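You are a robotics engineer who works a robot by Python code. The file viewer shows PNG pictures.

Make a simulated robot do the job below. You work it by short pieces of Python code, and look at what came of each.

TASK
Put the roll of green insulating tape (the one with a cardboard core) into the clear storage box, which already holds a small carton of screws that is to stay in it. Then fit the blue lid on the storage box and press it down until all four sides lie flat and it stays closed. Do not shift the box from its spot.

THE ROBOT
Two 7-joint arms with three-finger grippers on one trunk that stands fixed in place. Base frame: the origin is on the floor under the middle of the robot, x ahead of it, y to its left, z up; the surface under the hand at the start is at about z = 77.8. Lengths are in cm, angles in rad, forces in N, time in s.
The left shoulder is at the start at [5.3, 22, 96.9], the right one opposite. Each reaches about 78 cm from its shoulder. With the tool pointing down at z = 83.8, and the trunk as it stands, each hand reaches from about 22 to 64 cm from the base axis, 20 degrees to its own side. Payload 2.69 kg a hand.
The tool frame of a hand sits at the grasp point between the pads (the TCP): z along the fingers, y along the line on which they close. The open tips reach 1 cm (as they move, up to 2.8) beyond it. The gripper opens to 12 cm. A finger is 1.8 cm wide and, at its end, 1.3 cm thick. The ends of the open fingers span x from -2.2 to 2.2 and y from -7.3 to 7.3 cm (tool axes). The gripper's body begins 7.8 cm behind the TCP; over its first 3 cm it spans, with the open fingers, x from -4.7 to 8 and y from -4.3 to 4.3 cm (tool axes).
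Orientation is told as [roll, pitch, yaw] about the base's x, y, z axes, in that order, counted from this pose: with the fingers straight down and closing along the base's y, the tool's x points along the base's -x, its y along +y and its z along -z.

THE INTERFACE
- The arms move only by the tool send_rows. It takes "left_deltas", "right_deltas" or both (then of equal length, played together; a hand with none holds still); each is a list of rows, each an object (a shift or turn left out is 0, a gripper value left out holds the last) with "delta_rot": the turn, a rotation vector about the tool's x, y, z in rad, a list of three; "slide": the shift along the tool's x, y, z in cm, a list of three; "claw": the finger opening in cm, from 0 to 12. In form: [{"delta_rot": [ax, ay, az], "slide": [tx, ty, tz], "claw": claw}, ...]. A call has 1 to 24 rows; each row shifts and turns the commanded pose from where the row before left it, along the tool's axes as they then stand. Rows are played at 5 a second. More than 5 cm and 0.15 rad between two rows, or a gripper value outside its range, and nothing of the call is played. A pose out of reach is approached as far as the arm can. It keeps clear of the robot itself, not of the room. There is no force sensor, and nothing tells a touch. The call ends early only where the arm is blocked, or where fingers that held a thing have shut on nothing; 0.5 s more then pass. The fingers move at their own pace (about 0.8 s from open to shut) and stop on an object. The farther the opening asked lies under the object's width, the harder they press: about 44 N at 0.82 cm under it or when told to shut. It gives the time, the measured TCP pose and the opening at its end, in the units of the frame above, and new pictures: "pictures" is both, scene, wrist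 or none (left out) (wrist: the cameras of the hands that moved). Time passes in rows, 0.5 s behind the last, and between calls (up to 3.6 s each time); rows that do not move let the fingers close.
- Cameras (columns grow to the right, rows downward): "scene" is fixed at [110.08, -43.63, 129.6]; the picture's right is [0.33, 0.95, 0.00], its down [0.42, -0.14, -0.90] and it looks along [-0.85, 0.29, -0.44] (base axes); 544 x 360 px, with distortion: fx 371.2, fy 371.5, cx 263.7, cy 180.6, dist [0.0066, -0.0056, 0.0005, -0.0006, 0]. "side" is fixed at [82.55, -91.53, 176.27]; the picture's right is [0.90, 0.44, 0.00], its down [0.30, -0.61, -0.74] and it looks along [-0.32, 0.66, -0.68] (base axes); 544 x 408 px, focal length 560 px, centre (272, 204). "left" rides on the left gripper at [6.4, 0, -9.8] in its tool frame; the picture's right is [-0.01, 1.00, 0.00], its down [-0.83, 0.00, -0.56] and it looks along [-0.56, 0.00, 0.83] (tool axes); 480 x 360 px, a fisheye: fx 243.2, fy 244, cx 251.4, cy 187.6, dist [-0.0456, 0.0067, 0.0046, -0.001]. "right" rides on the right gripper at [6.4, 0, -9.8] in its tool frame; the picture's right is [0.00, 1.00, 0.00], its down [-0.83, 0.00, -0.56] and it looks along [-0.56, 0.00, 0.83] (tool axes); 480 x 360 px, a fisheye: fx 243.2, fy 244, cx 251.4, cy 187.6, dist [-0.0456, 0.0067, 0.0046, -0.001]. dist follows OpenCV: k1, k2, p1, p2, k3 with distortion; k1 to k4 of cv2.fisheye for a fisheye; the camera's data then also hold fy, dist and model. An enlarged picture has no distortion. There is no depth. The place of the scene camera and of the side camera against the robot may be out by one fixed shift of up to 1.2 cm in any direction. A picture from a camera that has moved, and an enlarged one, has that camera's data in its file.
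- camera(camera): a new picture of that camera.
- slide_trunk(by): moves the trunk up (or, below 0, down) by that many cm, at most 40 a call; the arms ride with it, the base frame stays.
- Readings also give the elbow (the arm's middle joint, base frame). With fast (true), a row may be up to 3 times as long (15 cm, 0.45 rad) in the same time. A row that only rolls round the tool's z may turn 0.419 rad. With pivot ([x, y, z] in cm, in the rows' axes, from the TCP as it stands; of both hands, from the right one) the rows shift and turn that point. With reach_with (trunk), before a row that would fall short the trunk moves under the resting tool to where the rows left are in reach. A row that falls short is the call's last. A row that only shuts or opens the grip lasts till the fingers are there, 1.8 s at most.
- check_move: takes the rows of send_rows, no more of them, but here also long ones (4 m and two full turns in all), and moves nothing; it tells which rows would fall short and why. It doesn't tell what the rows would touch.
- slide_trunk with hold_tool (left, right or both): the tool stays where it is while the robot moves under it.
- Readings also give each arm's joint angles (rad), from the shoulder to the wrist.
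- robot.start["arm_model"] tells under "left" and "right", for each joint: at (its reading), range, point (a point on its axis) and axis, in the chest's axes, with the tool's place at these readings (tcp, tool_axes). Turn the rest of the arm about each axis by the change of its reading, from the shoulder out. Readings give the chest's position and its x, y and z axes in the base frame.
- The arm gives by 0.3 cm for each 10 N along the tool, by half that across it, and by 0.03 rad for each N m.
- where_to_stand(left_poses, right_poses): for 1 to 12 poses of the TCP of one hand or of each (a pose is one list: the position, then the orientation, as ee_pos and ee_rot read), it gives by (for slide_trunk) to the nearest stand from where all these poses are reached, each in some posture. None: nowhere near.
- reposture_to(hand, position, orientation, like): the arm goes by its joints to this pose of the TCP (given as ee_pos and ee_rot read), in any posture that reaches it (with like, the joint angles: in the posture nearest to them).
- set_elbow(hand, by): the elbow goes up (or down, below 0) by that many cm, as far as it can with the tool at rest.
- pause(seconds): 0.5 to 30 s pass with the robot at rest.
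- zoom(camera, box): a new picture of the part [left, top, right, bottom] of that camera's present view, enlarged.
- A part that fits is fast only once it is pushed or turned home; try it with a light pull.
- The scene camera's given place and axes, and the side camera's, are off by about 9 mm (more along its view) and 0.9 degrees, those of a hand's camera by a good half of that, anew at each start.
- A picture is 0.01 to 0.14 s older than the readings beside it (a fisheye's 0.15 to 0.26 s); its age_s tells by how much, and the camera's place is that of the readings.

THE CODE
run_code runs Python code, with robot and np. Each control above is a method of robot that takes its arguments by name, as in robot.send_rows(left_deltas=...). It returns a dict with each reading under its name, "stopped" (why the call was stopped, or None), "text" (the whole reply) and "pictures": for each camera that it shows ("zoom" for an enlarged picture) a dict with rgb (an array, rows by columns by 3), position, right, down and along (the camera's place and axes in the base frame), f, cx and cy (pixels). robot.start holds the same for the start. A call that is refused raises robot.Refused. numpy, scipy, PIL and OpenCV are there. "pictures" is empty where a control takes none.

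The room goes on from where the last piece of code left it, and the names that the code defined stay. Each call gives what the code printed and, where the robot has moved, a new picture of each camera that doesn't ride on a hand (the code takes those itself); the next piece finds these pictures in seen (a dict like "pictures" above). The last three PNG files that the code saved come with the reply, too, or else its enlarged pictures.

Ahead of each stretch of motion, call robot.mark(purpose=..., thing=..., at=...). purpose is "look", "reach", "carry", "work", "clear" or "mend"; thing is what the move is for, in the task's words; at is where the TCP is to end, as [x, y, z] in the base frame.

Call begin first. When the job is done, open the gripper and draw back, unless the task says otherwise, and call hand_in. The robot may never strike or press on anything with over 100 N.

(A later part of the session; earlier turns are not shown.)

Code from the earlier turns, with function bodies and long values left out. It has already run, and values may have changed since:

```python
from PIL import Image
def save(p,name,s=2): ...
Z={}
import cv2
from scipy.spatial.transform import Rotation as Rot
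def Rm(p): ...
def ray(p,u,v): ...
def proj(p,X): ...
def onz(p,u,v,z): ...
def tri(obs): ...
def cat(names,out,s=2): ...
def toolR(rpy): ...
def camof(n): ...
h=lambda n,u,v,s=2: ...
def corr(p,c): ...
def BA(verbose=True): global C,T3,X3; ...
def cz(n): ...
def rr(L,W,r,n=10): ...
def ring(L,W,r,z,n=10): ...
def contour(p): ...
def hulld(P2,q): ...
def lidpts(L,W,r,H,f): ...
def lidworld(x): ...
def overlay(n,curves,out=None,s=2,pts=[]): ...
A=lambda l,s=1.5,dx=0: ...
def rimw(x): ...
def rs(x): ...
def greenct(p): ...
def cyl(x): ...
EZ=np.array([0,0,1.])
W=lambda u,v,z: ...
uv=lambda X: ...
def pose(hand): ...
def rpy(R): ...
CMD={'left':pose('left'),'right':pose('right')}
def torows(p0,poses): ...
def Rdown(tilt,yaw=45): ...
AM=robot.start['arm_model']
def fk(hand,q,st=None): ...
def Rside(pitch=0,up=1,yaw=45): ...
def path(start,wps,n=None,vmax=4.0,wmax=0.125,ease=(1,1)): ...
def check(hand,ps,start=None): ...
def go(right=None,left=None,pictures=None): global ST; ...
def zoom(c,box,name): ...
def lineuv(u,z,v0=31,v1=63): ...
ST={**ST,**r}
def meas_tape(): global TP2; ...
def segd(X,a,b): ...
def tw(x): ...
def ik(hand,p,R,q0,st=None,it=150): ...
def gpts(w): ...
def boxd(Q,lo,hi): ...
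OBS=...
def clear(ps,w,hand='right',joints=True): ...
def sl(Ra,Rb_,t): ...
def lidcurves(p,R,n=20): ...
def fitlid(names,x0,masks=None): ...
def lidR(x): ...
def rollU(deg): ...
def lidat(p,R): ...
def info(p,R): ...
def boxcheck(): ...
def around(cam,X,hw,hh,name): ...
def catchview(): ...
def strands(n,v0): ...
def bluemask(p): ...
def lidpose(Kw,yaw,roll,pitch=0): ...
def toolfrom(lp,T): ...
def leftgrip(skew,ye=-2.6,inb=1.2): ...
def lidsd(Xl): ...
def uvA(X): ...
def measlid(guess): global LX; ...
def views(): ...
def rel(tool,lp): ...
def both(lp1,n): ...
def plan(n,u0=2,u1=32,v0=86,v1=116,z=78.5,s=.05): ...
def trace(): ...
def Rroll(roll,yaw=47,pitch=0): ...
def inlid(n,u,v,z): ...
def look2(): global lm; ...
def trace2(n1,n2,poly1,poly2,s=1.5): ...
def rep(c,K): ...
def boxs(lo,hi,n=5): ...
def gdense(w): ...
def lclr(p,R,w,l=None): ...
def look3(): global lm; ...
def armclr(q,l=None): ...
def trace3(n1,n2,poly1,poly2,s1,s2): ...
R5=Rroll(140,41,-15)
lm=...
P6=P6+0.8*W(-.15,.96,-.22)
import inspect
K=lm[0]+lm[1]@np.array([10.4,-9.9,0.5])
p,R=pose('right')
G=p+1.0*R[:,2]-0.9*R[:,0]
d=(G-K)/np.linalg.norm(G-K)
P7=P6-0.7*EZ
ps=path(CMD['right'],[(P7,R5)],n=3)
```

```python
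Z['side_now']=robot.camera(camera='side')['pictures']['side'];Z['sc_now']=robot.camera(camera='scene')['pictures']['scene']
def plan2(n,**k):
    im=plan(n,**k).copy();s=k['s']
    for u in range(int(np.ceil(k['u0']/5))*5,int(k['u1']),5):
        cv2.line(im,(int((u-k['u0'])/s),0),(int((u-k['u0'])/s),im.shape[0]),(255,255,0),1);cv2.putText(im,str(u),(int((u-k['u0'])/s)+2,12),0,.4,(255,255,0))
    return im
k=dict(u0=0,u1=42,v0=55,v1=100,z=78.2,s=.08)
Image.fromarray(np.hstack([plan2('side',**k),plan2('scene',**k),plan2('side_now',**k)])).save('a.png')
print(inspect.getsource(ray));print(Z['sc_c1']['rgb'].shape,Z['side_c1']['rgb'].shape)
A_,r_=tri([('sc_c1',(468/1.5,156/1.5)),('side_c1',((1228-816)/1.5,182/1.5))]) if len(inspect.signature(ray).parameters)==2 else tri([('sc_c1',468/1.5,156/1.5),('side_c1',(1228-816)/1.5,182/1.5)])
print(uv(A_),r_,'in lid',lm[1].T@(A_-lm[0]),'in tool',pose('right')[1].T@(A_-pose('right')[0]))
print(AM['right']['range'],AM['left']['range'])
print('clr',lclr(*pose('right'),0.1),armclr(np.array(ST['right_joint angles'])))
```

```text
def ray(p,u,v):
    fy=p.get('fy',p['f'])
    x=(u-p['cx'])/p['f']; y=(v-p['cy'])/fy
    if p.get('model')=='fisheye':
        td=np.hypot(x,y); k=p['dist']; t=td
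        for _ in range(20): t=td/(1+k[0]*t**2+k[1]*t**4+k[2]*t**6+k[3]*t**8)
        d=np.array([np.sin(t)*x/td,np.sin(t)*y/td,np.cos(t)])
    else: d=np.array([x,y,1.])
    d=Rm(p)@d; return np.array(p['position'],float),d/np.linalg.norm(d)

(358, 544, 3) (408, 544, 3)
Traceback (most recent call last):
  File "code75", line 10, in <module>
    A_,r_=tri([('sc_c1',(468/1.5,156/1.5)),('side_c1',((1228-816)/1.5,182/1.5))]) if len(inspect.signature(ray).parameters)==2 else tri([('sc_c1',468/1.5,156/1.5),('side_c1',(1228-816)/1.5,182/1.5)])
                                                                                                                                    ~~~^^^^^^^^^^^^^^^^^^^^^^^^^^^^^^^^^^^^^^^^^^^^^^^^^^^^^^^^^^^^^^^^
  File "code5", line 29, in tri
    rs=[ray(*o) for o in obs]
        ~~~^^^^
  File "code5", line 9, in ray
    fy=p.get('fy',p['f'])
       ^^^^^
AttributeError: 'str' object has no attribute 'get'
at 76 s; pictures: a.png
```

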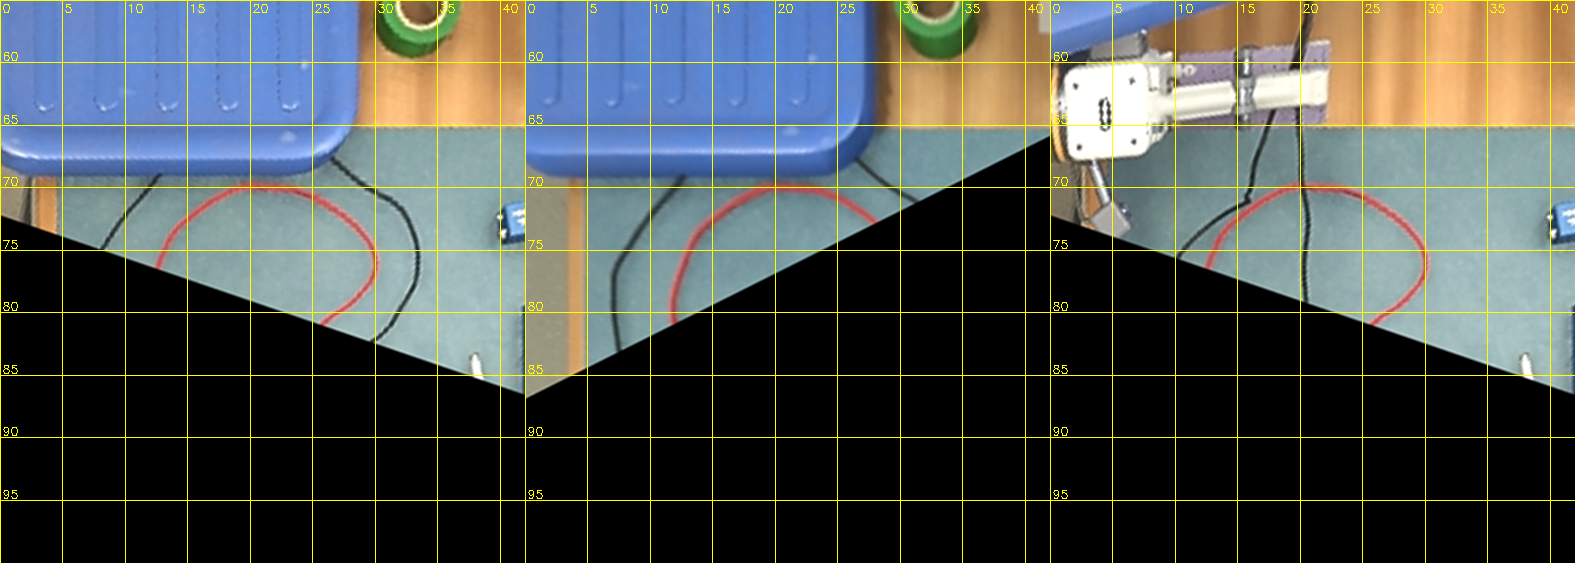

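```python
A_,r_=tri([(cz('sc_c1'),468/1.5,156/1.5),(cz('side_c1'),(1228-816)/1.5,182/1.5)])
print(uv(A_),r_,'in lid',lm[1].T@(A_-lm[0]),'in tool',pose('right')[1].T@(A_-pose('right')[0]))
print(AM['right']['range'],AM['left']['range'])
qR=np.array(ST['right_joint angles']);qL=np.array(ST['left_joint angles'])
print('clr',lclr(*pose('right'),0.1),armclr(qR))
print(uvA(fk('right',qR)[2]),uvA(fk('left',qL)[2]))
TL=rel(pose('left'),lm)
def lidp(u,v,z,yaw,roll=0,pitch=0):return (W(u,v,z),Rot.from_euler('xyz',[roll,pitch,yaw],degrees=True).as_matrix())
def rgrip(l,skew=10,tip=(-13.3,-2.6,1.15),back=0):
    R_=l[1]@Rside(0,1,skew);return l[0]+l[1]@np.array(tip)-(2.83+back)*R_[:,2],R_
def marg(hand,q):
    rg=np.array(AM[hand]['range']);return np.minimum(q-rg[:,0],rg[:,1]-q).min()
def armpts(hand,q):
    J=fk(hand,q)[2];return np.vstack([np.linspace(J[1],J[3],15),np.linspace(J[3],J[4],6),np.linspace(J[4],J[5],12)])
qF,e=ik('right',*rgrip(lidp(24.88,40.1,94,45)),np.array([1.0,1.0,1.1,1.8,0.3,-1.6,-0.5]));print(qF,e)
res=[]
for u in(2,5,8,12,16):
  for v in(46,52,58):
    for z in(102,110):
      for yaw in(45,52,60):
        l=lidp(u,v,z,yaw);tl=toolfrom(l,TL);X=uvA(gdense(2.4)@tl[1].T+tl[0]);cc=boxd(X,*OBS['cab']).min()
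        if cc<1:continue
        ql,el=ik('left',*tl,qL,it=40)
        if el>.1:continue
        qr,er=ik('right',*rgrip(l,back=3),qF,it=40)
        if er>.1:continue
        print(u,v,z,yaw,'cab',round(cc,1),round(boxd(uvA(armpts('left',ql)),*OBS['cab']).min(),1),'L',ql,round(marg('left',ql),2),'R',qr,round(marg('right',qr),2))
```

```text
[ 14.89  68.52 100.06] [0.0, 0.0] in lid [ 9.07 -9.89  0.86] in tool [-5.56  1.14  0.94]
[[-1.15192, 2.96706], [-0.40143, 2.56563], [-2.56563, 2.56563], [0.03491, 2.51327], [-2.86234, 2.86234], [-2.00713, 2.00713], [-3.00197, 3.00197]] [[-1.15192, 2.96706], [-0.40143, 2.56563], [-2.56563, 2.56563], [0.03491, 2.51327], [-2.86234, 2.86234], [-2.00713, 2.00713], [-3.00197, 3.00197]]
clr -0.07998539888888367 3.5572106836047874
[[ -7.21  14.58  97.07]
 [-11.88  19.25  97.07]
 [-14.3   27.64  97.44]
 [-17.44  47.97  97.26]
 [-15.64  56.75  95.93]
 [ -7.01  72.21  91.41]
 [ -1.71  72.53  92.83]] [[ 14.59  -7.23  97.06]
 [ 19.26 -11.89  97.06]
 [ 23.47  -4.34  95.78]
 [ 31.24  14.64  94.19]
 [ 33.15  23.49  94.43]
 [ 32.01  41.41  97.83]
 [ 28.78  45.83  98.35]]
[ 1.61  1.92  1.82  2.31  0.33 -0.58 -0.39] 0.002080534429132429
2 46 102 45 cab 1.8 4.4 L [ 1.89  0.03  2.01  1.11 -0.56 -0.77  0.45] 0.44 R [ 1.58  2.25  1.83  1.55  0.28 -1.63 -0.09] 0.32
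2 46 102 52 cab 3.2 6.2 L [ 1.91  0.19  1.91  1.42 -0.61 -0.49  0.58] 0.59 R [ 1.54  2.07  1.92  1.36  0.23 -1.76 -0.04] 0.25
2 46 102 60 cab 5.9 9.7 L [ 2.03  0.33  1.73  1.69 -0.63 -0.15  0.73] 0.73 R [ 1.51  1.84  2.09  1.1   0.14 -1.92  0.07] 0.09
2 46 110 45 cab 3.3 5.0 L [ 2.08 -0.01  2.03  1.   -0.53 -0.82  0.57] 0.39 R [ 1.53  2.24  2.1   1.45  0.31 -1.65  0.15] 0.32
2 46 110 52 cab 4.5 6.9 L [ 2.1   0.16  1.93  1.32 -0.57 -0.53  0.71] 0.56 R [ 1.46  2.05  2.24  1.24  0.24 -1.78  0.22] 0.23
2 46 110 60 cab 6.9 10.6 L [ 2.24  0.31  1.74  1.61 -0.58 -0.2   0.88] 0.71 R [ 1.54  1.71  2.56  0.96 -0.06 -1.95  0.48] 0.01
2 52 102 45 cab 1.8 5.6 L [ 2.04 -0.36  2.12  0.29 -0.52 -1.12  0.21] 0.04 R [ 1.52  2.03  1.94  1.25  0.23 -1.7  -0.02] 0.31
2 52 102 52 cab 3.2 5.6 L [ 1.92 -0.05  1.99  0.99 -0.59 -0.67  0.45] 0.35 R [ 1.49  1.8   2.13  0.96  0.11 -1.88  0.09] 0.13
2 52 110 52 cab 4.5 6.1 L [ 2.11 -0.1   2.01  0.87 -0.56 -0.73  0.56] 0.3 R [ 1.81  1.59  2.56  0.8  -0.34 -1.96  0.57] 0.01
5 46 102 60 cab 3.3 7.2 L [ 1.97  0.36  1.81  1.64 -0.63 -0.26  0.69] 0.76 R [ 1.51  1.83  2.11  1.2   0.13 -1.81  0.07] 0.2
5 46 110 45 cab 1.2 3.2 L [ 2.08 -0.    2.06  0.9  -0.52 -0.92  0.53] 0.4 R [ 1.53  2.24  2.14  1.55  0.3  -1.54  0.15] 0.33
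5 46 110 52 cab 2.2 5.1 L [ 2.08  0.18  1.97  1.25 -0.56 -0.63  0.67] 0.58 R [ 1.47  2.04  2.26  1.35  0.23 -1.67  0.22] 0.3
5 46 110 60 cab 4.7 8.6 L [ 2.18  0.34  1.8   1.55 -0.59 -0.31  0.83] 0.74 R [ 1.47  1.73  2.56  1.08 -0.01 -1.83  0.43] 0.01
5 52 110 52 cab 2.2 4.3 L [ 2.11 -0.1   2.04  0.75 -0.55 -0.83  0.51] 0.3 R [ 1.63  1.65  2.56  0.95 -0.2  -1.82  0.5 ] 0.01
8 46 110 60 cab 2.5 6.7 L [ 2.13  0.36  1.87  1.48 -0.58 -0.42  0.78] 0.7 R [ 1.48  1.71  2.56  1.17 -0.03 -1.73  0.43] 0.01
12 46 110 60 cab 1.3 5.8 L [ 2.09  0.37  1.94  1.37 -0.57 -0.56  0.72] 0.63 R [ 1.53  1.65  2.56  1.26 -0.1  -1.61  0.46] 0.01
at 76 s; pictures: none, as the robot has not moved
```

```python
LH=lidp(2,47.5,104,51)
psL=path(CMD['left'],[toolfrom(lidp(3.1,60.3,102.3,62,-2,0),TL),toolfrom(LH,TL)],n=11,vmax=2.5)
PD=W(20,71.5,83.8);RD=Rroll(115,38,40)
psR=path(CMD['right'],[(W(15.5,74,92.5),Rroll(137,41,-8)),(PD,RD)],n=13)
psL+= [psL[-1]]*2
check('left',psL);check('right',psR)
q1,q2=qL.copy(),qR.copy()
for a,b in zip(psL,psR):
    q1,e1=ik('left',a[0],a[1],q1);q2,e2=ik('right',b[0],b[1],q2);l=(a[0]+a[1]@TL[0],a[1]@TL[1])
    XL=uvA(gdense(2.4)@a[1].T+a[0]);XR=uvA(gdense(3.5)@b[1].T+b[0])
    print(uv(l[0]),'Lcab %.1f Lbox %.1f | Rlid %.1f arm %.1f Rtab %.1f'%(boxd(XL,*OBS['cab']),boxd(XL,*OBS['box']),lclr(b[0],b[1],.1,l),armclr(q2,l),boxd(XR,*OBS['table'])),q2,round(e1+e2,2))
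```

```text
13 rows; max step 2.01 0.041
every row is in reach
13 rows; max step 2.44 0.105
every row is in reach
[ 3.1  61.47 99.06] Lcab 5.1 Lbox 2.9 | Rlid 1.2 arm 4.1 Rtab 8.5 [ 2.1   1.05  1.1   0.8   0.73 -1.12 -2.86] 0.01
[  3.11  61.24 100.37] Lcab 5.1 Lbox 4.2 | Rlid 4.3 arm 5.5 Rtab 6.6 [ 2.08  1.02  1.08  0.77  0.72 -1.12 -2.84] 0.0
[  3.1   60.65 101.9 ] Lcab 4.9 Lbox 5.8 | Rlid 7.0 arm 6.7 Rtab 5.2 [ 2.1   1.01  1.03  0.79  0.67 -1.07 -2.79] 0.0
[  3.09  59.86 102.55] Lcab 4.8 Lbox 6.5 | Rlid 8.3 arm 6.7 Rtab 4.4 [ 2.14  1.01  0.98  0.83  0.62 -1.01 -2.72] 0.0
[  3.    58.65 102.99] Lcab 4.5 Lbox 7.0 | Rlid 8.7 arm 6.3 Rtab 3.8 [ 2.19  1.01  0.92  0.87  0.56 -0.95 -2.64] 0.0
[  2.85  57.   103.35] Lcab 4.3 Lbox 7.4 | Rlid 8.6 arm 5.6 Rtab 3.5 [ 2.24  1.    0.86  0.9   0.5  -0.9  -2.55] 0.0
[  2.65  54.95 103.63] Lcab 3.9 Lbox 7.8 | Rlid 8.5 arm 4.6 Rtab 3.3 [ 2.3   0.98  0.79  0.93  0.44 -0.84 -2.45] 0.0
[  2.42  52.52 103.84] Lcab 3.6 Lbox 8.0 | Rlid 8.9 arm 3.4 Rtab 3.1 [ 2.35  0.95  0.71  0.95  0.38 -0.8  -2.33] 0.0
[  2.19  49.85 103.96] Lcab 3.2 Lbox 8.2 | Rlid 9.8 arm 2.1 Rtab 2.3 [ 2.41  0.9   0.63  0.97  0.32 -0.77 -2.21] 0.0
[  2.05  48.1  103.99] Lcab 3.0 Lbox 8.3 | Rlid 10.3 arm 0.6 Rtab 1.8 [ 2.47  0.85  0.53  0.97  0.28 -0.76 -2.07] 0.0
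[  2.   47.5 104. ] Lcab 2.9 Lbox 8.3 | Rlid 9.9 arm -0.6 Rtab 1.5 [ 2.51  0.78  0.45  0.96  0.24 -0.76 -1.94] 0.01
[  2.   47.5 104. ] Lcab 2.9 Lbox 8.3 | Rlid 9.4 arm -1.1 Rtab 1.4 [ 2.53  0.74  0.39  0.95  0.22 -0.78 -1.85] 0.0
[  2.   47.5 104. ] Lcab 2.9 Lbox 8.3 | Rlid 9.3 arm -1.1 Rtab 1.4 [ 2.54  0.72  0.38  0.95  0.21 -0.78 -1.82] 0.0
at 76 s; pictures: scene, side
```

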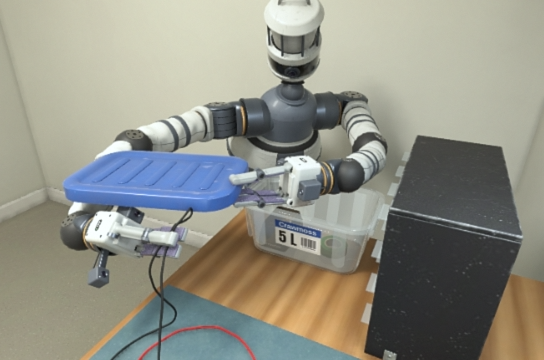

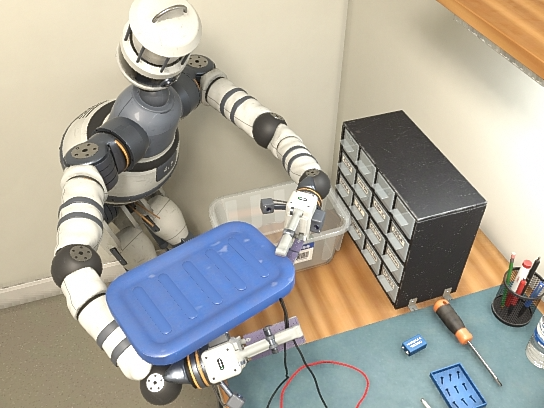

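```python
LH=lidp(2.5,46.5,110,51)
psL=path(CMD['left'],[toolfrom(lidp(3.1,59.0,103.3,62,-2,0),TL),toolfrom(LH,TL)],n=12,vmax=2.5)
PD=W(20,71.5,83.9);RD=Rroll(115,38,24)
psR=path(CMD['right'],[(W(15.3,74,93.3),Rroll(137,41,-9)),(PD,RD)],n=10)
psR+= [list(psR[-1]) for _ in range(2)]
psR[-2][2]=3.5
check('left',psL);check('right',psR)
q1,q2=qL.copy(),qR.copy()
for a,b in zip(psL,psR):
    q1,e1=ik('left',a[0],a[1],q1);q2,e2=ik('right',b[0],b[1],q2);l=(a[0]+a[1]@TL[0],a[1]@TL[1])
    XL=uvA(gdense(2.4)@a[1].T+a[0]);XR=uvA(gdense(3.5)@b[1].T+b[0])
    print(uv(l[0]),'Lcab %.1f Lbox %.1f | Rlid %.1f arm %.1f Rtab %.1f'%(boxd(XL,*OBS['cab']),boxd(XL,*OBS['box']),lclr(b[0],b[1],.1,l),armclr(q2,l),boxd(XR,*OBS['table'])),q2,round(e1+e2,2),uv(fk('right',q2)[2][3]))
print(q1)
ps2=path((PD,RD),[(W(12,72,88),Rroll(100,36,18)),(W(-6,68,97),Rroll(60,38,6)),(W(-19,58,108),Rroll(15,53,0)),rgrip(LH,back=4.5)])
check('right',ps2,(PD,RD)) if 0 else None
for b in ps2:
    q2,e2=ik('right',b[0],b[1],q2);XR=uvA(gdense(4.6)@b[1].T+b[0])
    print(uv(b[0]),'Rlid %.1f arm %.1f Rtab %.1f'%(lclr(b[0],b[1],4.6,LH),armclr(q2,LH),boxd(XR,*OBS['table'])),q2,round(e2,2),uv(fk('right',q2)[2][3]))
```

```text
12 rows; max step 1.81 0.04
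every row is in reach
12 rows; max step 2.4 0.108
every row is in reach
[ 3.09 61.37 99.02] Lcab 5.1 Lbox 2.8 | Rlid 1.2 arm 4.0 Rtab 8.5 [ 2.11  1.05  1.1   0.8   0.73 -1.12 -2.86] 0.0 [-16.9   48.07  96.95]
[  3.11  60.91 100.18] Lcab 5.1 Lbox 4.0 | Rlid 4.0 arm 5.1 Rtab 6.7 [ 2.09  1.02  1.07  0.77  0.71 -1.11 -2.82] 0.0 [-16.18  48.19  96.66]
[  3.11  60.08 101.79] Lcab 5.0 Lbox 5.7 | Rlid 7.0 arm 6.4 Rtab 5.1 [ 2.11  1.02  1.02  0.81  0.67 -1.05 -2.76] 0.0 [-16.2   48.19  96.93]
[  3.1   59.09 103.19] Lcab 4.9 Lbox 7.1 | Rlid 9.5 arm 7.3 Rtab 3.7 [ 2.14  1.01  0.97  0.85  0.62 -0.99 -2.69] 0.0 [-16.12  48.2   97.31]
[  3.07  57.91 104.43] Lcab 4.7 Lbox 8.4 | Rlid 11.1 arm 7.8 Rtab 2.6 [ 2.18  1.    0.92  0.89  0.57 -0.92 -2.61] 0.0 [-15.93  48.22  97.81]
[  3.    56.47 105.62] Lcab 4.4 Lbox 9.6 | Rlid 12.0 arm 8.0 Rtab 1.8 [ 2.22  0.99  0.86  0.93  0.53 -0.86 -2.51] 0.0 [-15.64  48.23  98.5 ]
[  2.91  54.78 106.73] Lcab 4.2 Lbox 10.8 | Rlid 12.6 arm 7.8 Rtab 1.5 [ 2.28  0.97  0.78  0.97  0.47 -0.79 -2.4 ] 0.0 [-15.26  48.21  99.47]
[  2.8   52.86 107.76] Lcab 4.1 Lbox 11.9 | Rlid 13.1 arm 7.2 Rtab 1.8 [ 2.35  0.94  0.7   1.01  0.42 -0.73 -2.26] 0.0 [-14.78  48.13 100.72]
[  2.68  50.71 108.69] Lcab 3.9 Lbox 12.9 | Rlid 13.8 arm 7.1 Rtab 1.8 [ 2.4   0.92  0.64  1.04  0.39 -0.7  -2.17] 0.0 [-14.4   48.03 101.67]
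[  2.58  48.44 109.47] Lcab 4.0 Lbox 13.7 | Rlid 15.4 arm 7.6 Rtab 1.7 [ 2.42  0.91  0.62  1.05  0.38 -0.69 -2.14] 0.0 [-14.25  47.99 102.02]
[  2.52  47.   109.88] Lcab 3.9 Lbox 14.1 | Rlid 16.5 arm 8.1 Rtab 1.7 [ 2.42  0.91  0.62  1.05  0.38 -0.69 -2.14] 0.0 [-14.25  47.99 102.02]
[  2.5  46.5 110. ] Lcab 3.9 Lbox 14.3 | Rlid 16.9 arm 8.2 Rtab 1.7 [ 2.42  0.91  0.62  1.05  0.38 -0.69 -2.14] 0.0 [-14.25  47.99 102.02]
[ 2.09  0.12  1.95  1.24 -0.56 -0.6   0.67]
[19.24 71.6  84.29] Rlid 16.7 arm 8.3 Rtab 2.0 [ 2.43  0.93  0.61  1.06  0.38 -0.7  -2.13] 0.0 [-14.99  47.89 102.15]
[16.96 71.87 85.46] Rlid 16.1 arm 8.9 Rtab 3.2 [ 2.49  1.    0.58  1.11  0.38 -0.7  -2.08] 0.0 [-17.14  47.52 102.47]
[13.68 72.05 87.13] Rlid 15.2 arm 10.0 Rtab 4.8 [ 2.6   1.1   0.53  1.17  0.37 -0.73 -1.99] 0.0 [-20.06  46.75 102.77]
[10.53 71.89 88.74] Rlid 14.7 arm 11.4 Rtab 6.9 [ 2.72  1.17  0.45  1.2   0.33 -0.78 -1.87] 0.0 [-22.61  45.84 102.87]
[ 7.28 71.59 90.27] Rlid 14.6 arm 13.0 Rtab 9.4 [ 2.86  1.26  0.37  1.21  0.27 -0.84 -1.73] 0.0 [-25.07  44.78 102.57]
[ 3.98 71.17 91.76] Rlid 14.7 arm 15.6 Rtab 11.3 [ 2.95  1.4   0.44  1.22  0.06 -0.9  -1.49] 0.01 [-27.91  43.5  100.38]
[ 0.77 70.56 93.24] Rlid 13.9 arm 17.8 Rtab 13.1 [ 2.95  1.54  0.62  1.22 -0.17 -0.98 -1.24] 0.0 [-30.04  42.18  97.69]
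[-2.22 69.74 94.71] Rlid 13.2 arm 19.2 Rtab 14.6 [ 2.95  1.64  0.77  1.23 -0.31 -1.07 -1.03] 0.01 [-31.44  40.97  95.72]
[-4.85 68.66 96.22] Rlid 12.2 arm 20.2 Rtab 16.5 [ 2.96  1.72  0.9   1.24 -0.41 -1.15 -0.84] 0.0 [-32.43  39.89  94.24]
[-7.08 67.29 97.79] Rlid 10.6 arm 20.8 Rtab 18.6 [ 2.96  1.78  1.02  1.25 -0.49 -1.23 -0.65] 0.0 [-33.15  38.95  93.16]
[-9.31 65.76 99.43] Rlid 9.0 arm 21.1 Rtab 20.8 [ 2.95  1.82  1.13  1.25 -0.53 -1.33 -0.48] 0.0 [-33.66  38.27  92.57]
[-11.53  64.15 101.12] Rlid 7.8 arm 21.3 Rtab 23.1 [ 2.94  1.84  1.24  1.23 -0.54 -1.43 -0.32] 0.0 [-33.98  37.85  92.41]
[-13.66  62.53 102.82] Rlid 5.8 arm 21.3 Rtab 25.5 [ 2.93  1.84  1.33  1.19 -0.54 -1.54 -0.15] 0.0 [-34.16  37.68  92.59]
[-15.62  60.97 104.49] Rlid 4.4 arm 21.2 Rtab 27.9 [ 2.92  1.83  1.41  1.13 -0.53 -1.65  0.  ] 0.0 [-34.19  37.74  93.04]
[-17.33  59.54 106.09] Rlid 3.9 arm 21.0 Rtab 30.1 [ 2.92  1.81  1.49  1.07 -0.52 -1.75  0.16] 0.0 [-34.09  38.    93.72]
[-18.69  58.3  107.6 ] Rlid 4.7 arm 20.6 Rtab 32.1 [ 2.91  1.78  1.55  1.   -0.51 -1.84  0.31] 0.0 [-33.86  38.41  94.58]
[-19.26  56.84 108.99] Rlid 5.2 arm 20.4 Rtab 33.6 [ 2.91  1.76  1.61  0.99 -0.49 -1.9   0.46] 0.0 [-33.72  38.62  95.12]
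[-18.49  54.49 110.22] Rlid 4.0 arm 20.7 Rtab 34.2 [ 2.91  1.78  1.64  1.09 -0.45 -1.88  0.64] 0.0 [-34.02  38.23  94.67]
[-17.75  52.98 110.92] Rlid 3.0 arm 20.8 Rtab 34.4 [ 2.91  1.79  1.65  1.16 -0.42 -1.86  0.75] 0.0 [-34.2   37.97  94.37]
[-17.5   52.5  111.15] Rlid 2.7 arm 20.9 Rtab 34.4 [ 2.91  1.8   1.66  1.18 -0.41 -1.85  0.78] 0.01 [-34.25  37.91  94.31]
at 76 s; pictures: scene, side
```

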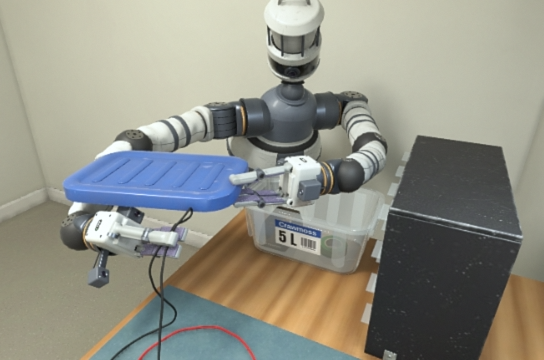

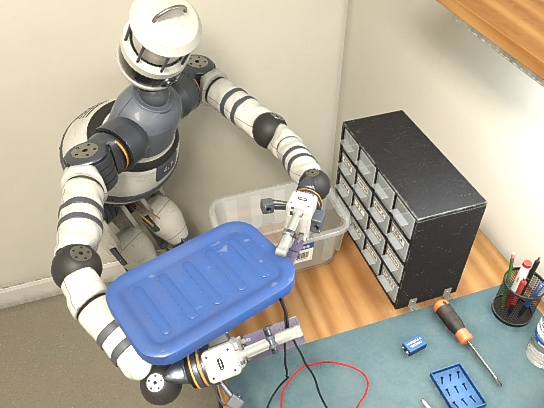

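```python
robot.mark(purpose='mend',thing='black meter lead',at=[float(x) for x in PD])
go(right=psR[:3],left=psL[:3])
a=pose('left');lm=measlid((a[0]+a[1]@TL[0],a[1]@TL[1]));print('left tip in lid',lm[1].T@(a[0]+2.83*a[1][:,2]-lm[0]))
```

```text
right t 77.3 uvz [16.   73.56 91.67] err [ 0.03 -0.24  0.11] [-0.15 -0.29 -0.3 ] grip 0.13 q [2.117, 1.028, 1.03, 0.831, 0.663, -1.038, -2.773] elbow [22.2, -45.8, 96.97]
left t 77.3 uvz [ 19.13  57.37 103.  ] err [ 0.07 -0.09  0.02] [-0.27  0.14  0.01] grip 2.37 q [1.937, -0.183, 1.991, 0.813, -0.614, -0.524, 0.361] elbow [33.22, 14.12, 95.54]
lid uvz [  3.23  60.07 101.91] yaw,roll,pitch [62.37 -2.28  0.02] res 0.39
left tip in lid [13.67 -3.84  1.22]
at 77 s; pictures: scene, side, 416_zoom.png, 417_zoom.png
```

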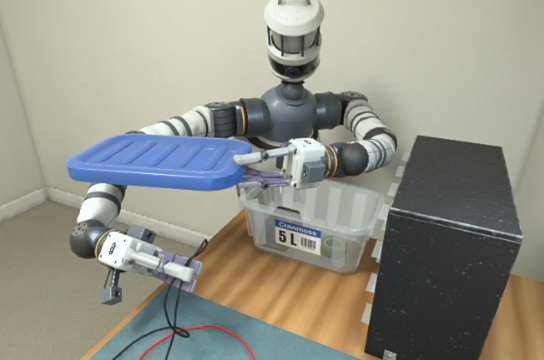

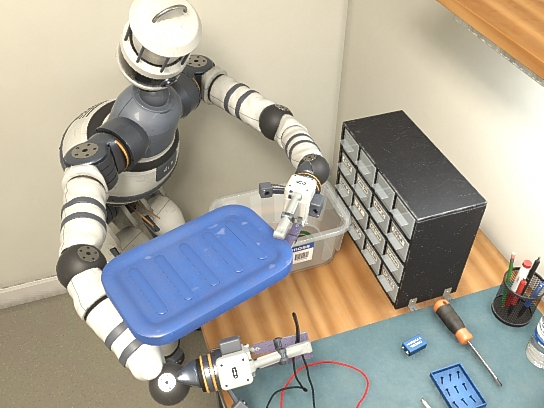

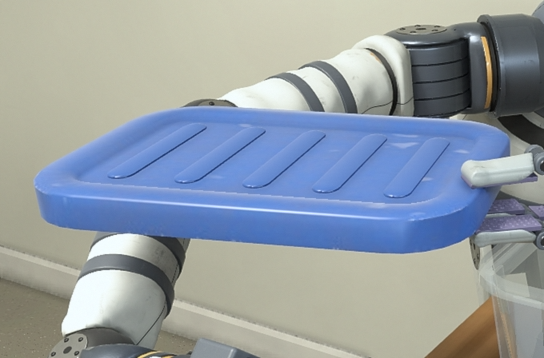

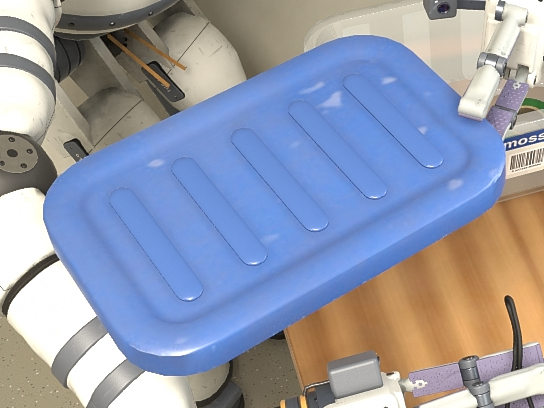

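```python
PD=W(21,69.5,83.9)
r2=path(CMD['right'],[(PD,RD)],n=8)+[[PD,RD,3.5]]
l2=path(CMD['left'],[toolfrom(lidp(3.0,55.8,106.3,59,-1.4,0),TL),toolfrom(LH,TL)],n=9,vmax=2.5)
q2=np.array(ST['right_joint angles'])
for a,b in zip(l2,r2):
    q2,e2=ik('right',b[0],b[1],q2);l=(a[0]+a[1]@TL[0],a[1]@TL[1]);XR=uvA(gdense(3.5)@b[1].T+b[0]);print('arm %.1f tab %.1f'%(armclr(q2,l),boxd(XR,*OBS['table'])),end='; ')
check('right',r2);check('left',l2)
robot.mark(purpose='mend',thing='black meter lead',at=[float(x) for x in PD])
r=go(right=r2,left=l2,pictures='wrist')
Z['r15']=r['pictures']['right'];Z['l15']=r['pictures']['left'];cat(['r15','l15'],'b.png',1.6)
a=pose('left');lm=measlid((a[0]+a[1]@TL[0],a[1]@TL[1]));print('left tip in lid',lm[1].T@(a[0]+2.83*a[1][:,2]-lm[0]))
around('scene',PD,70,46,'sc_c1');around('side',PD,70,52,'side_c1');cat(['sc_c1','side_c1'],'a.png',1.5)
```

```text
arm 6.7 tab 4.9; arm 7.3 tab 4.4; arm 8.1 tab 3.8; arm 8.3 tab 3.3; arm 8.1 tab 2.9; arm 7.6 tab 2.6; arm 7.5 tab 2.0; arm 7.7 tab 1.7; arm 7.8 tab 1.7; 9 rows; max step 1.8 0.109
every row is in reach
9 rows; max step 2.05 0.038
every row is in reach
right t 79.8 uvz [21.02 69.7  84.02] err [0.02 0.2  0.12] [-0.21 -0.2  -0.42] grip 3.53 q [2.48, 0.939, 0.611, 1.189, 0.368, -0.583, -2.15] elbow [22.91, -44.62, 102.91]
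left t 79.8 uvz [ 18.64  47.21 111.22] err [-0.01  0.07  0.12] [-0.14 -0.35 -0.29] grip 2.37 q [2.087, 0.117, 1.962, 1.232, -0.562, -0.604, 0.665] elbow [34.55, 22.88, 99.41]
lid uvz [  2.57  46.49 109.96] yaw,roll,pitch [50.69 -0.39 -0.17] res 0.34
left tip in lid [13.62 -3.95  1.4 ]
at 80 s; pictures: scene, side, b.png, a.png
```

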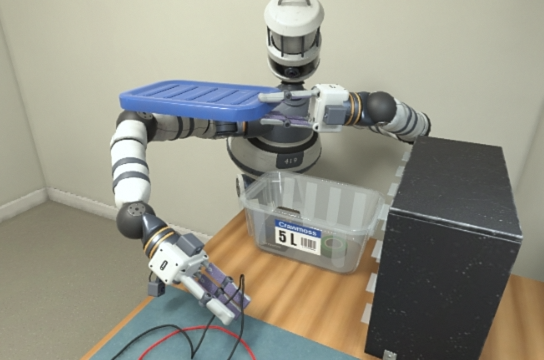

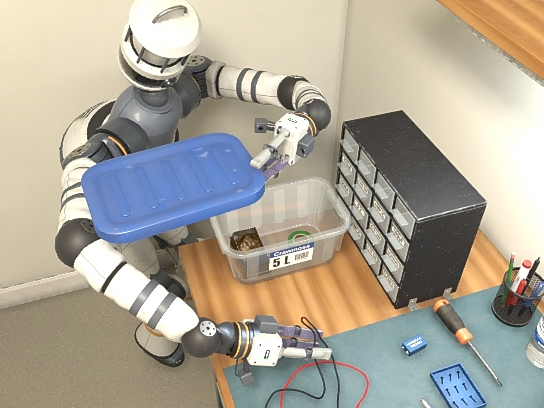

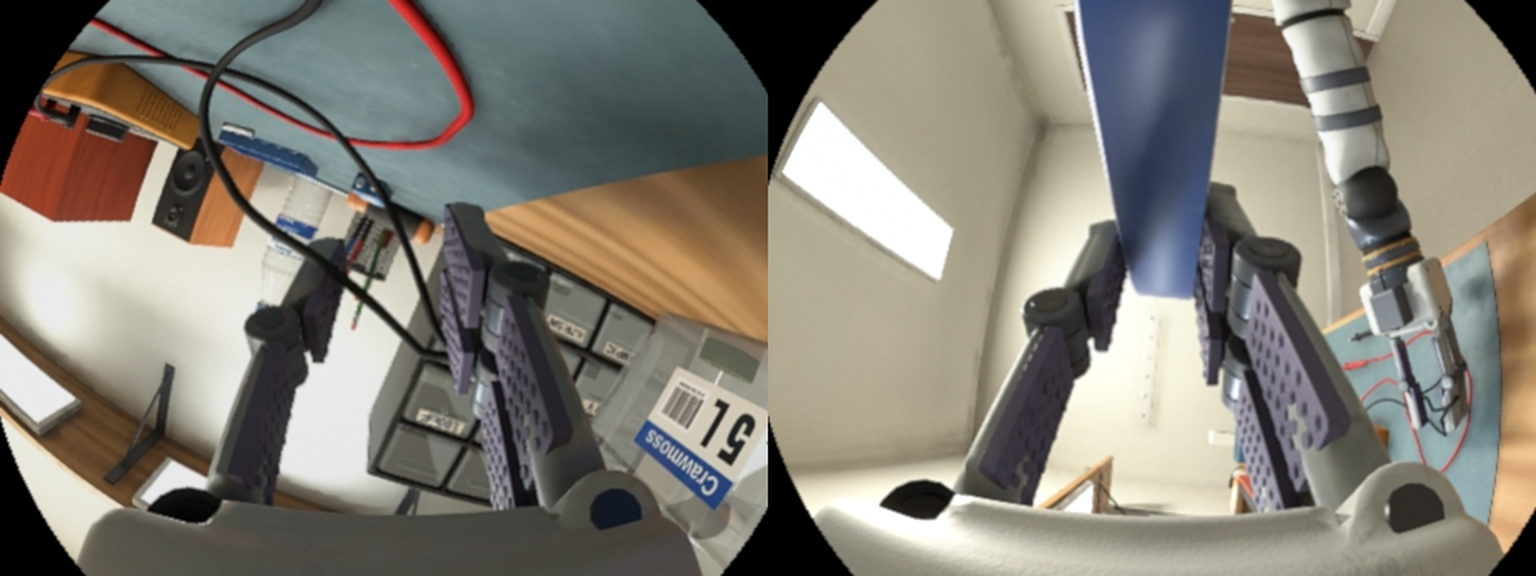

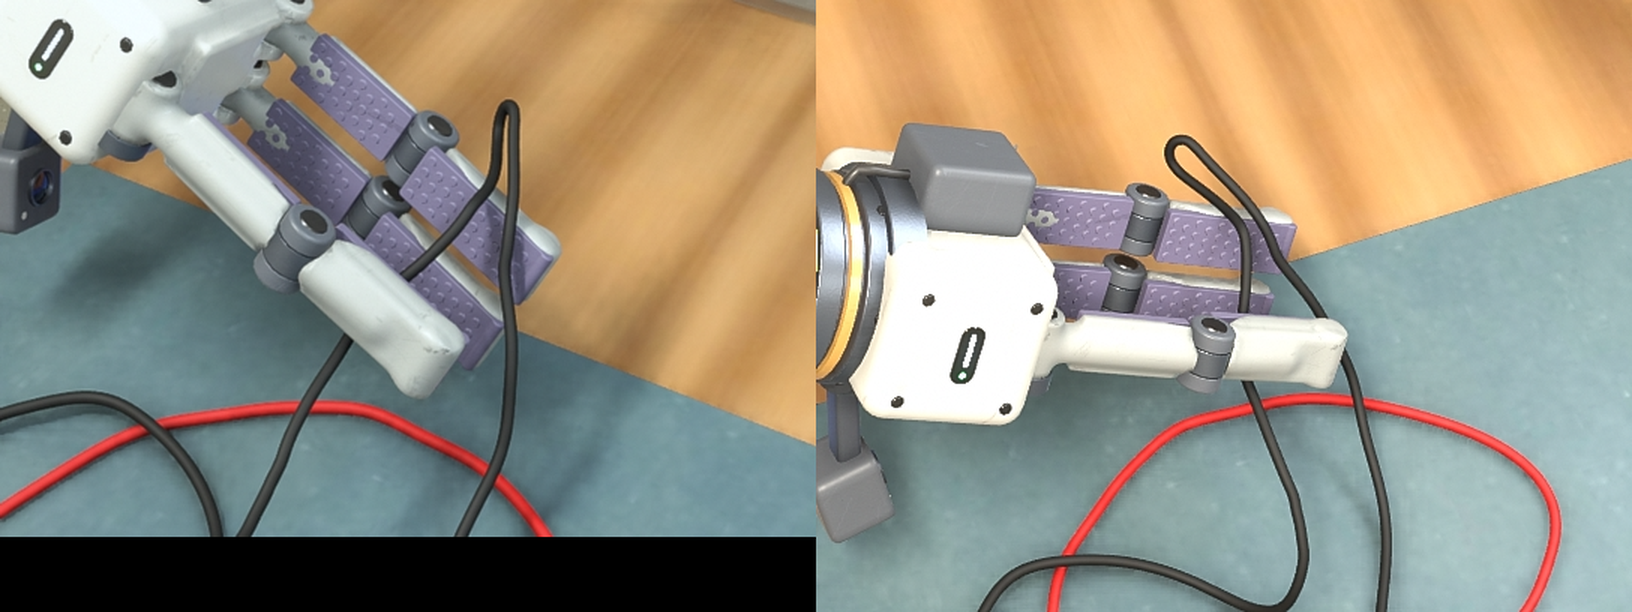

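```python
PE=W(11.5,68.0,88.3);RE=Rroll(103,38,21)
robot.mark(purpose='clear',thing='black meter lead',at=[float(x) for x in PE])
ps=path(CMD['right'],[(PE,RE)],n=5);ps[0][2]=4.6
r=go(right=ps,pictures='wrist');Z['r15']=r['pictures']['right'];Z['l15']=robot.camera(camera='left')['pictures']['left'];cat(['r15','l15'],'b.png',1.6)
```

```text
right t 81.5 uvz [11.39 68.06 88.7 ] err [-0.11  0.06  0.4 ] [-0.28 -0.38 -0.04] grip 4.63 q [2.948, 1.208, 0.3, 1.422, 0.183, -0.653, -1.876] elbow [14.3, -49.08, 103.96]
at 82 s; pictures: scene, side, b.png
```

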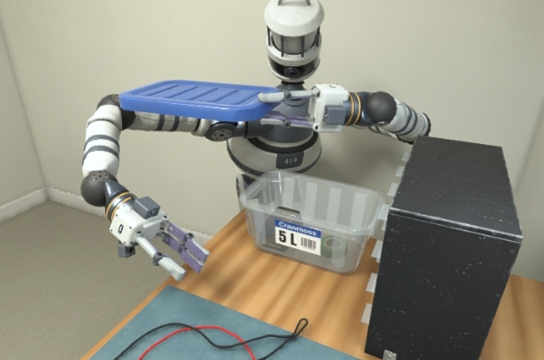

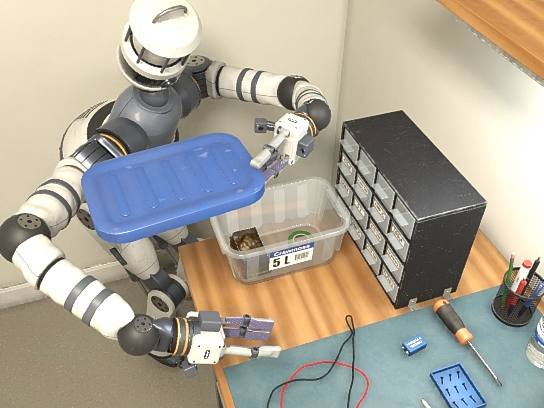

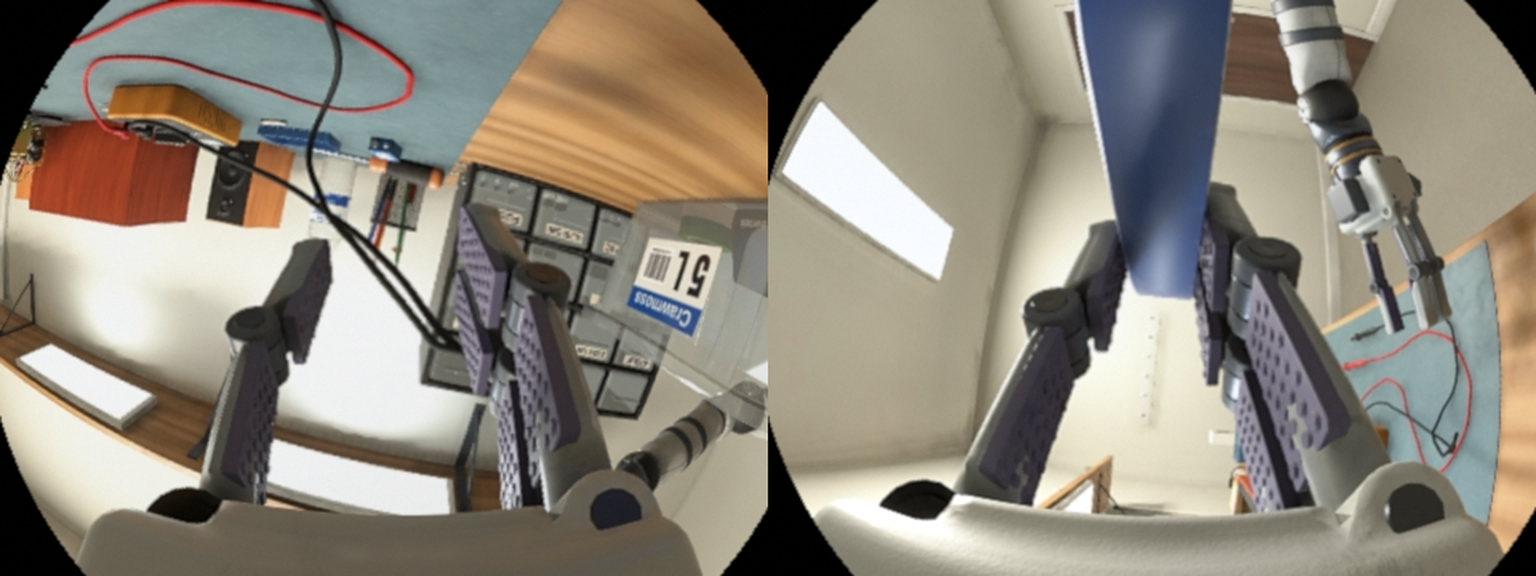

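```python
a=pose('left');lm=measlid((a[0]+a[1]@TL[0],a[1]@TL[1]))
G0=rgrip(lm);G0=(G0[0]-0.15*EZ,G0[1]);G1=(G0[0]-4.2*G0[1][:,2],G0[1]);G2=(G0[0]-2*G0[1][:,2],G0[1])
ps=path(CMD['right'],[(W(-6,66,98),Rroll(60,40,8)),(W(-18.5,57.5,108.8),Rroll(14,54,0)),G1,G2,G0],n=21,vmax=3.6)
ps[0][2]=6.0
check('right',ps)
q2=np.array(ST['right_joint angles'])
for b in ps:
    q2,e2=ik('right',b[0],b[1],q2)
    print(uv(b[0]),'Rlid %.1f arm %.1f'%(lclr(b[0],b[1],6,lm),armclr(q2,lm)),q2,round(e2,2))
```

```text
lid uvz [  2.55  46.49 109.96] yaw,roll,pitch [50.71 -0.41 -0.18] res 0.37
21 rows; max step 3.06 0.134
every row is in reach
[10.86 68.03 88.6 ] Rlid 12.0 arm 11.7 [ 2.96  1.23  0.29  1.41  0.17 -0.68 -1.85] 0.01
[ 8.94 68.09 89.51] Rlid 12.1 arm 13.8 [ 2.96  1.35  0.42  1.41 -0.05 -0.72 -1.64] 0.0
[ 6.18 68.12 90.85] Rlid 12.5 arm 15.6 [ 2.96  1.48  0.57  1.4  -0.24 -0.8  -1.42] 0.0
[ 3.53 68.06 92.2 ] Rlid 12.8 arm 16.9 [ 2.96  1.58  0.68  1.39 -0.36 -0.89 -1.24] 0.01
[ 0.99 67.87 93.55] Rlid 12.0 arm 18.0 [ 2.96  1.66  0.78  1.38 -0.43 -0.97 -1.09] 0.0
[-1.38 67.52 94.91] Rlid 11.4 arm 18.9 [ 2.96  1.71  0.87  1.36 -0.49 -1.05 -0.95] 0.01
[-3.57 66.99 96.28] Rlid 10.7 arm 19.9 [ 2.96  1.75  0.96  1.34 -0.52 -1.14 -0.81] 0.0
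[-5.54 66.23 97.65] Rlid 9.2 arm 20.6 [ 2.96  1.78  1.04  1.32 -0.55 -1.22 -0.68] 0.0
[-7.36 65.26 99.06] Rlid 7.8 arm 20.8 [ 2.95  1.8   1.12  1.3  -0.57 -1.31 -0.54] 0.0
[ -9.21  64.2  100.54] Rlid 6.5 arm 20.9 [ 2.95  1.81  1.19  1.27 -0.57 -1.4  -0.41] 0.0
[-11.07  63.06 102.06] Rlid 5.6 arm 20.9 [ 2.95  1.81  1.26  1.23 -0.56 -1.49 -0.28] 0.0
[-12.87  61.89 103.59] Rlid 4.0 arm 20.8 [ 2.95  1.81  1.33  1.18 -0.55 -1.58 -0.14] 0.0
[-14.57  60.71 105.07] Rlid 2.9 arm 20.7 [ 2.95  1.8   1.39  1.13 -0.54 -1.66 -0.01] 0.0
[-16.12  59.55 106.47] Rlid 2.6 arm 20.6 [ 2.95  1.79  1.45  1.08 -0.53 -1.74  0.13] 0.0
[-17.47  58.45 107.74] Rlid 3.7 arm 20.4 [ 2.95  1.77  1.51  1.04 -0.52 -1.81  0.27] 0.0
[-18.55  57.44 108.86] Rlid 4.7 arm 20.3 [ 2.96  1.76  1.56  1.   -0.51 -1.87  0.4 ] 0.0
[-18.73  55.51 110.  ] Rlid 4.6 arm 20.3 [ 2.96  1.76  1.61  1.03 -0.48 -1.9   0.59] 0.0
[-17.77  53.04 110.83] Rlid 3.4 arm 20.7 [ 2.95  1.79  1.63  1.15 -0.43 -1.87  0.75] 0.0
[-15.48  51.8  110.93] Rlid 1.8 arm 21.1 [ 2.95  1.84  1.6   1.31 -0.41 -1.77  0.79] 0.0
[-13.73  51.33 110.93] Rlid 1.7 arm 21.2 [ 2.94  1.85  1.58  1.39 -0.4  -1.69  0.79] 0.0
[-13.15  51.16 110.93] Rlid 1.7 arm 21.3 [ 2.94  1.86  1.57  1.42 -0.4  -1.67  0.79] 0.01
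at 82 s; pictures: scene, side, 432_zoom.png, 433_zoom.png
```

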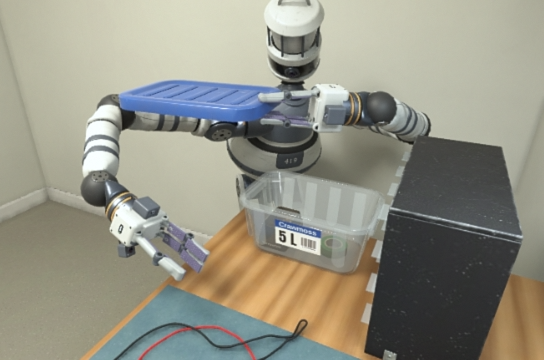

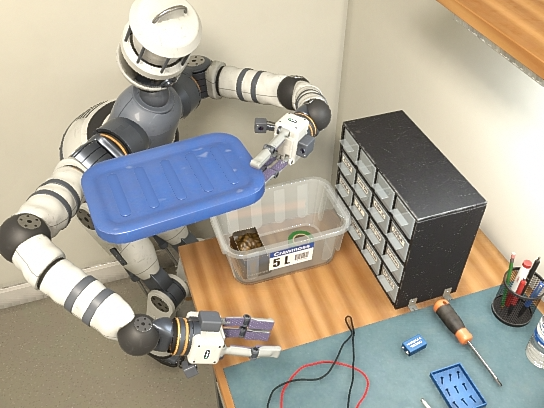

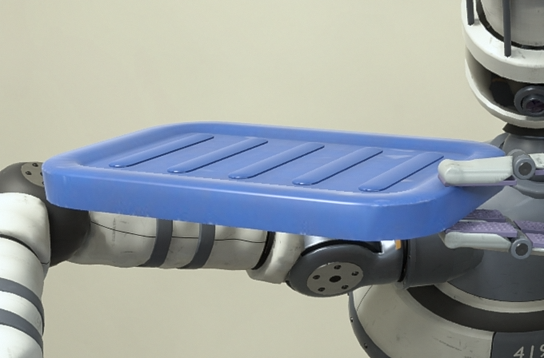

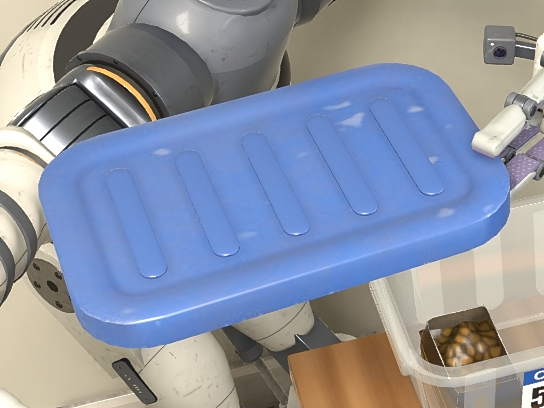

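```python
G1=(G0[0]-3.6*G0[1][:,2],G0[1])
ps=path(CMD['right'],[(W(-6.5,66.3,97.7),Rroll(60,40,8)),(W(-18.7,57.5,108.6),Rroll(14,54,0)),G1],n=19,vmax=3.6);ps[0][2]=6.0
check('right',ps);print(min(lclr(b[0],b[1],6,lm) for b in ps))
robot.mark(purpose='reach',thing='blue lid',at=[float(x) for x in G0[0]])
r=go(right=ps,pictures='wrist');Z['r15']=r['pictures']['right'];Z['l15']=robot.camera(camera='left')['pictures']['left'];cat(['r15','l15'],'b.png',1.6)
lm=measlid(lm);p,R=pose('right');print('right tip in lid',lm[1].T@(p+2.83*R[:,2]-lm[0]),ST['chest position'])
```

```text
19 rows; max step 3.27 0.118
every row is in reach
2.390884046665563
right t 86.3 uvz [-16.57  51.64 110.83] err [ 0.05 -0.5  -0.1 ] [-0.42 -0.32 -0.17] grip 6.03 q [2.604, 1.852, 1.822, 1.281, -0.307, -1.763, 0.693] elbow [0.26, -50.76, 94.86]
lid uvz [  2.56  46.5  109.97] yaw,roll,pitch [50.67 -0.43 -0.17] res 0.35
right tip in lid [-16.75  -2.75   0.89] [3.51, -0.03, 97.98]
at 86 s; pictures: scene, side, b.png
```

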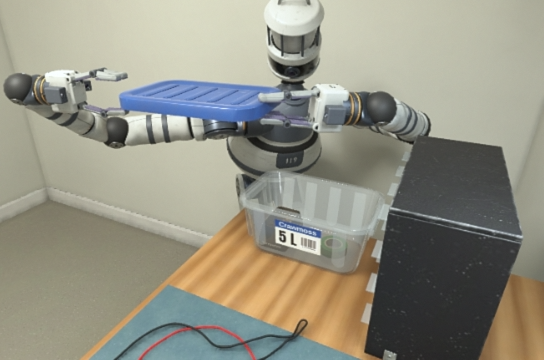

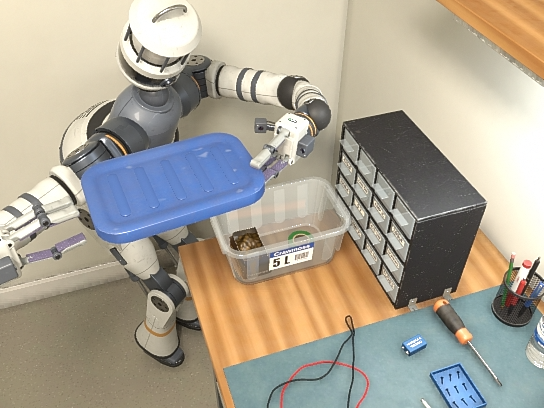

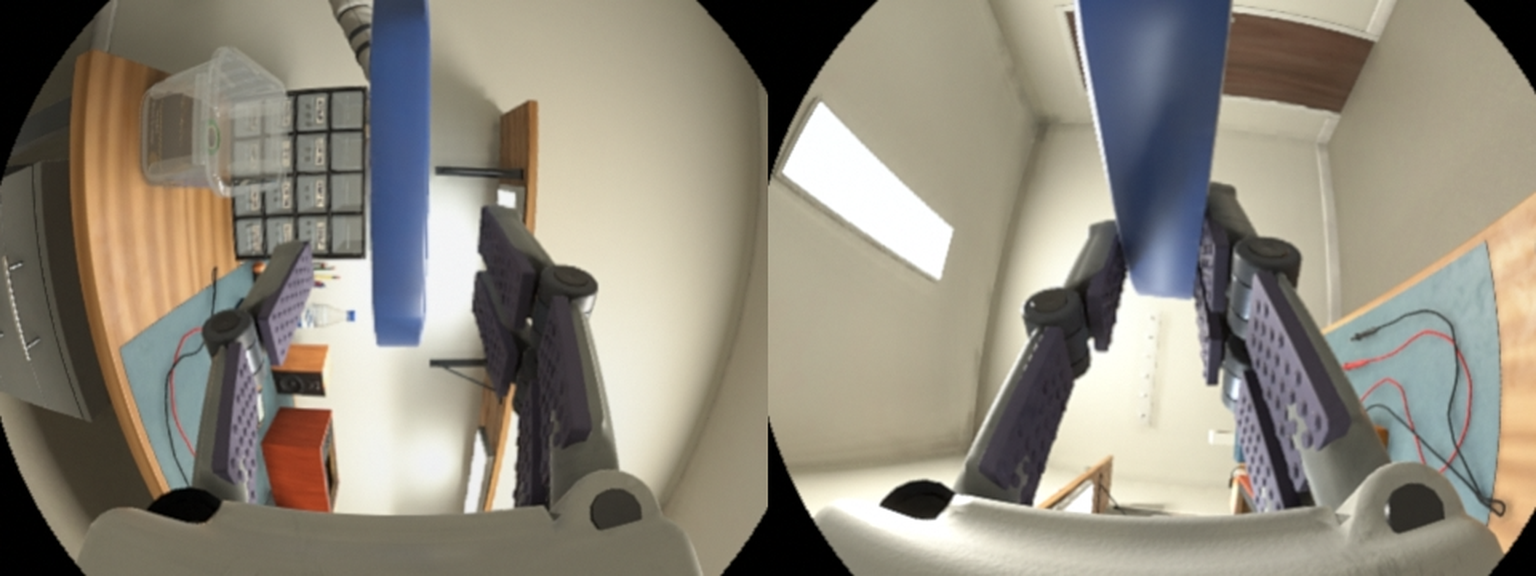

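```python
G0=rgrip(lm,tip=(-13.25,-2.6,1.1))
ps=path(CMD['right'],[G0],n=4);ps[0][2]=4.6;ps+=[[G0[0],G0[1],1.25]]
r=go(right=ps,pictures='wrist');Z['r15']=r['pictures']['right']
lm=measlid(lm);p,R=pose('right');print('right tip in lid',lm[1].T@(p+2.83*R[:,2]-lm[0]),ST['left_grip_width'])
around('scene',p,54,36,'sc_c1');around('side',p,54,40,'side_c1');cat(['sc_c1','side_c1','r15'],'a.png',1.1)
```

```text
right t 88.3 uvz [-13.1   50.79 111.02] err [-0.   -0.36 -0.02] [ 0.09 -0.38 -0.18] grip 2.3 q [2.601, 1.88, 1.775, 1.442, -0.283, -1.614, 0.691] elbow [-0.29, -50.63, 94.28]
lid uvz [  2.57  46.51 109.96] yaw,roll,pitch [50.65 -0.6  -0.24] res 0.38
right tip in lid [-13.22  -2.24   1.11] 2.37
at 88 s; pictures: scene, side, a.png
```

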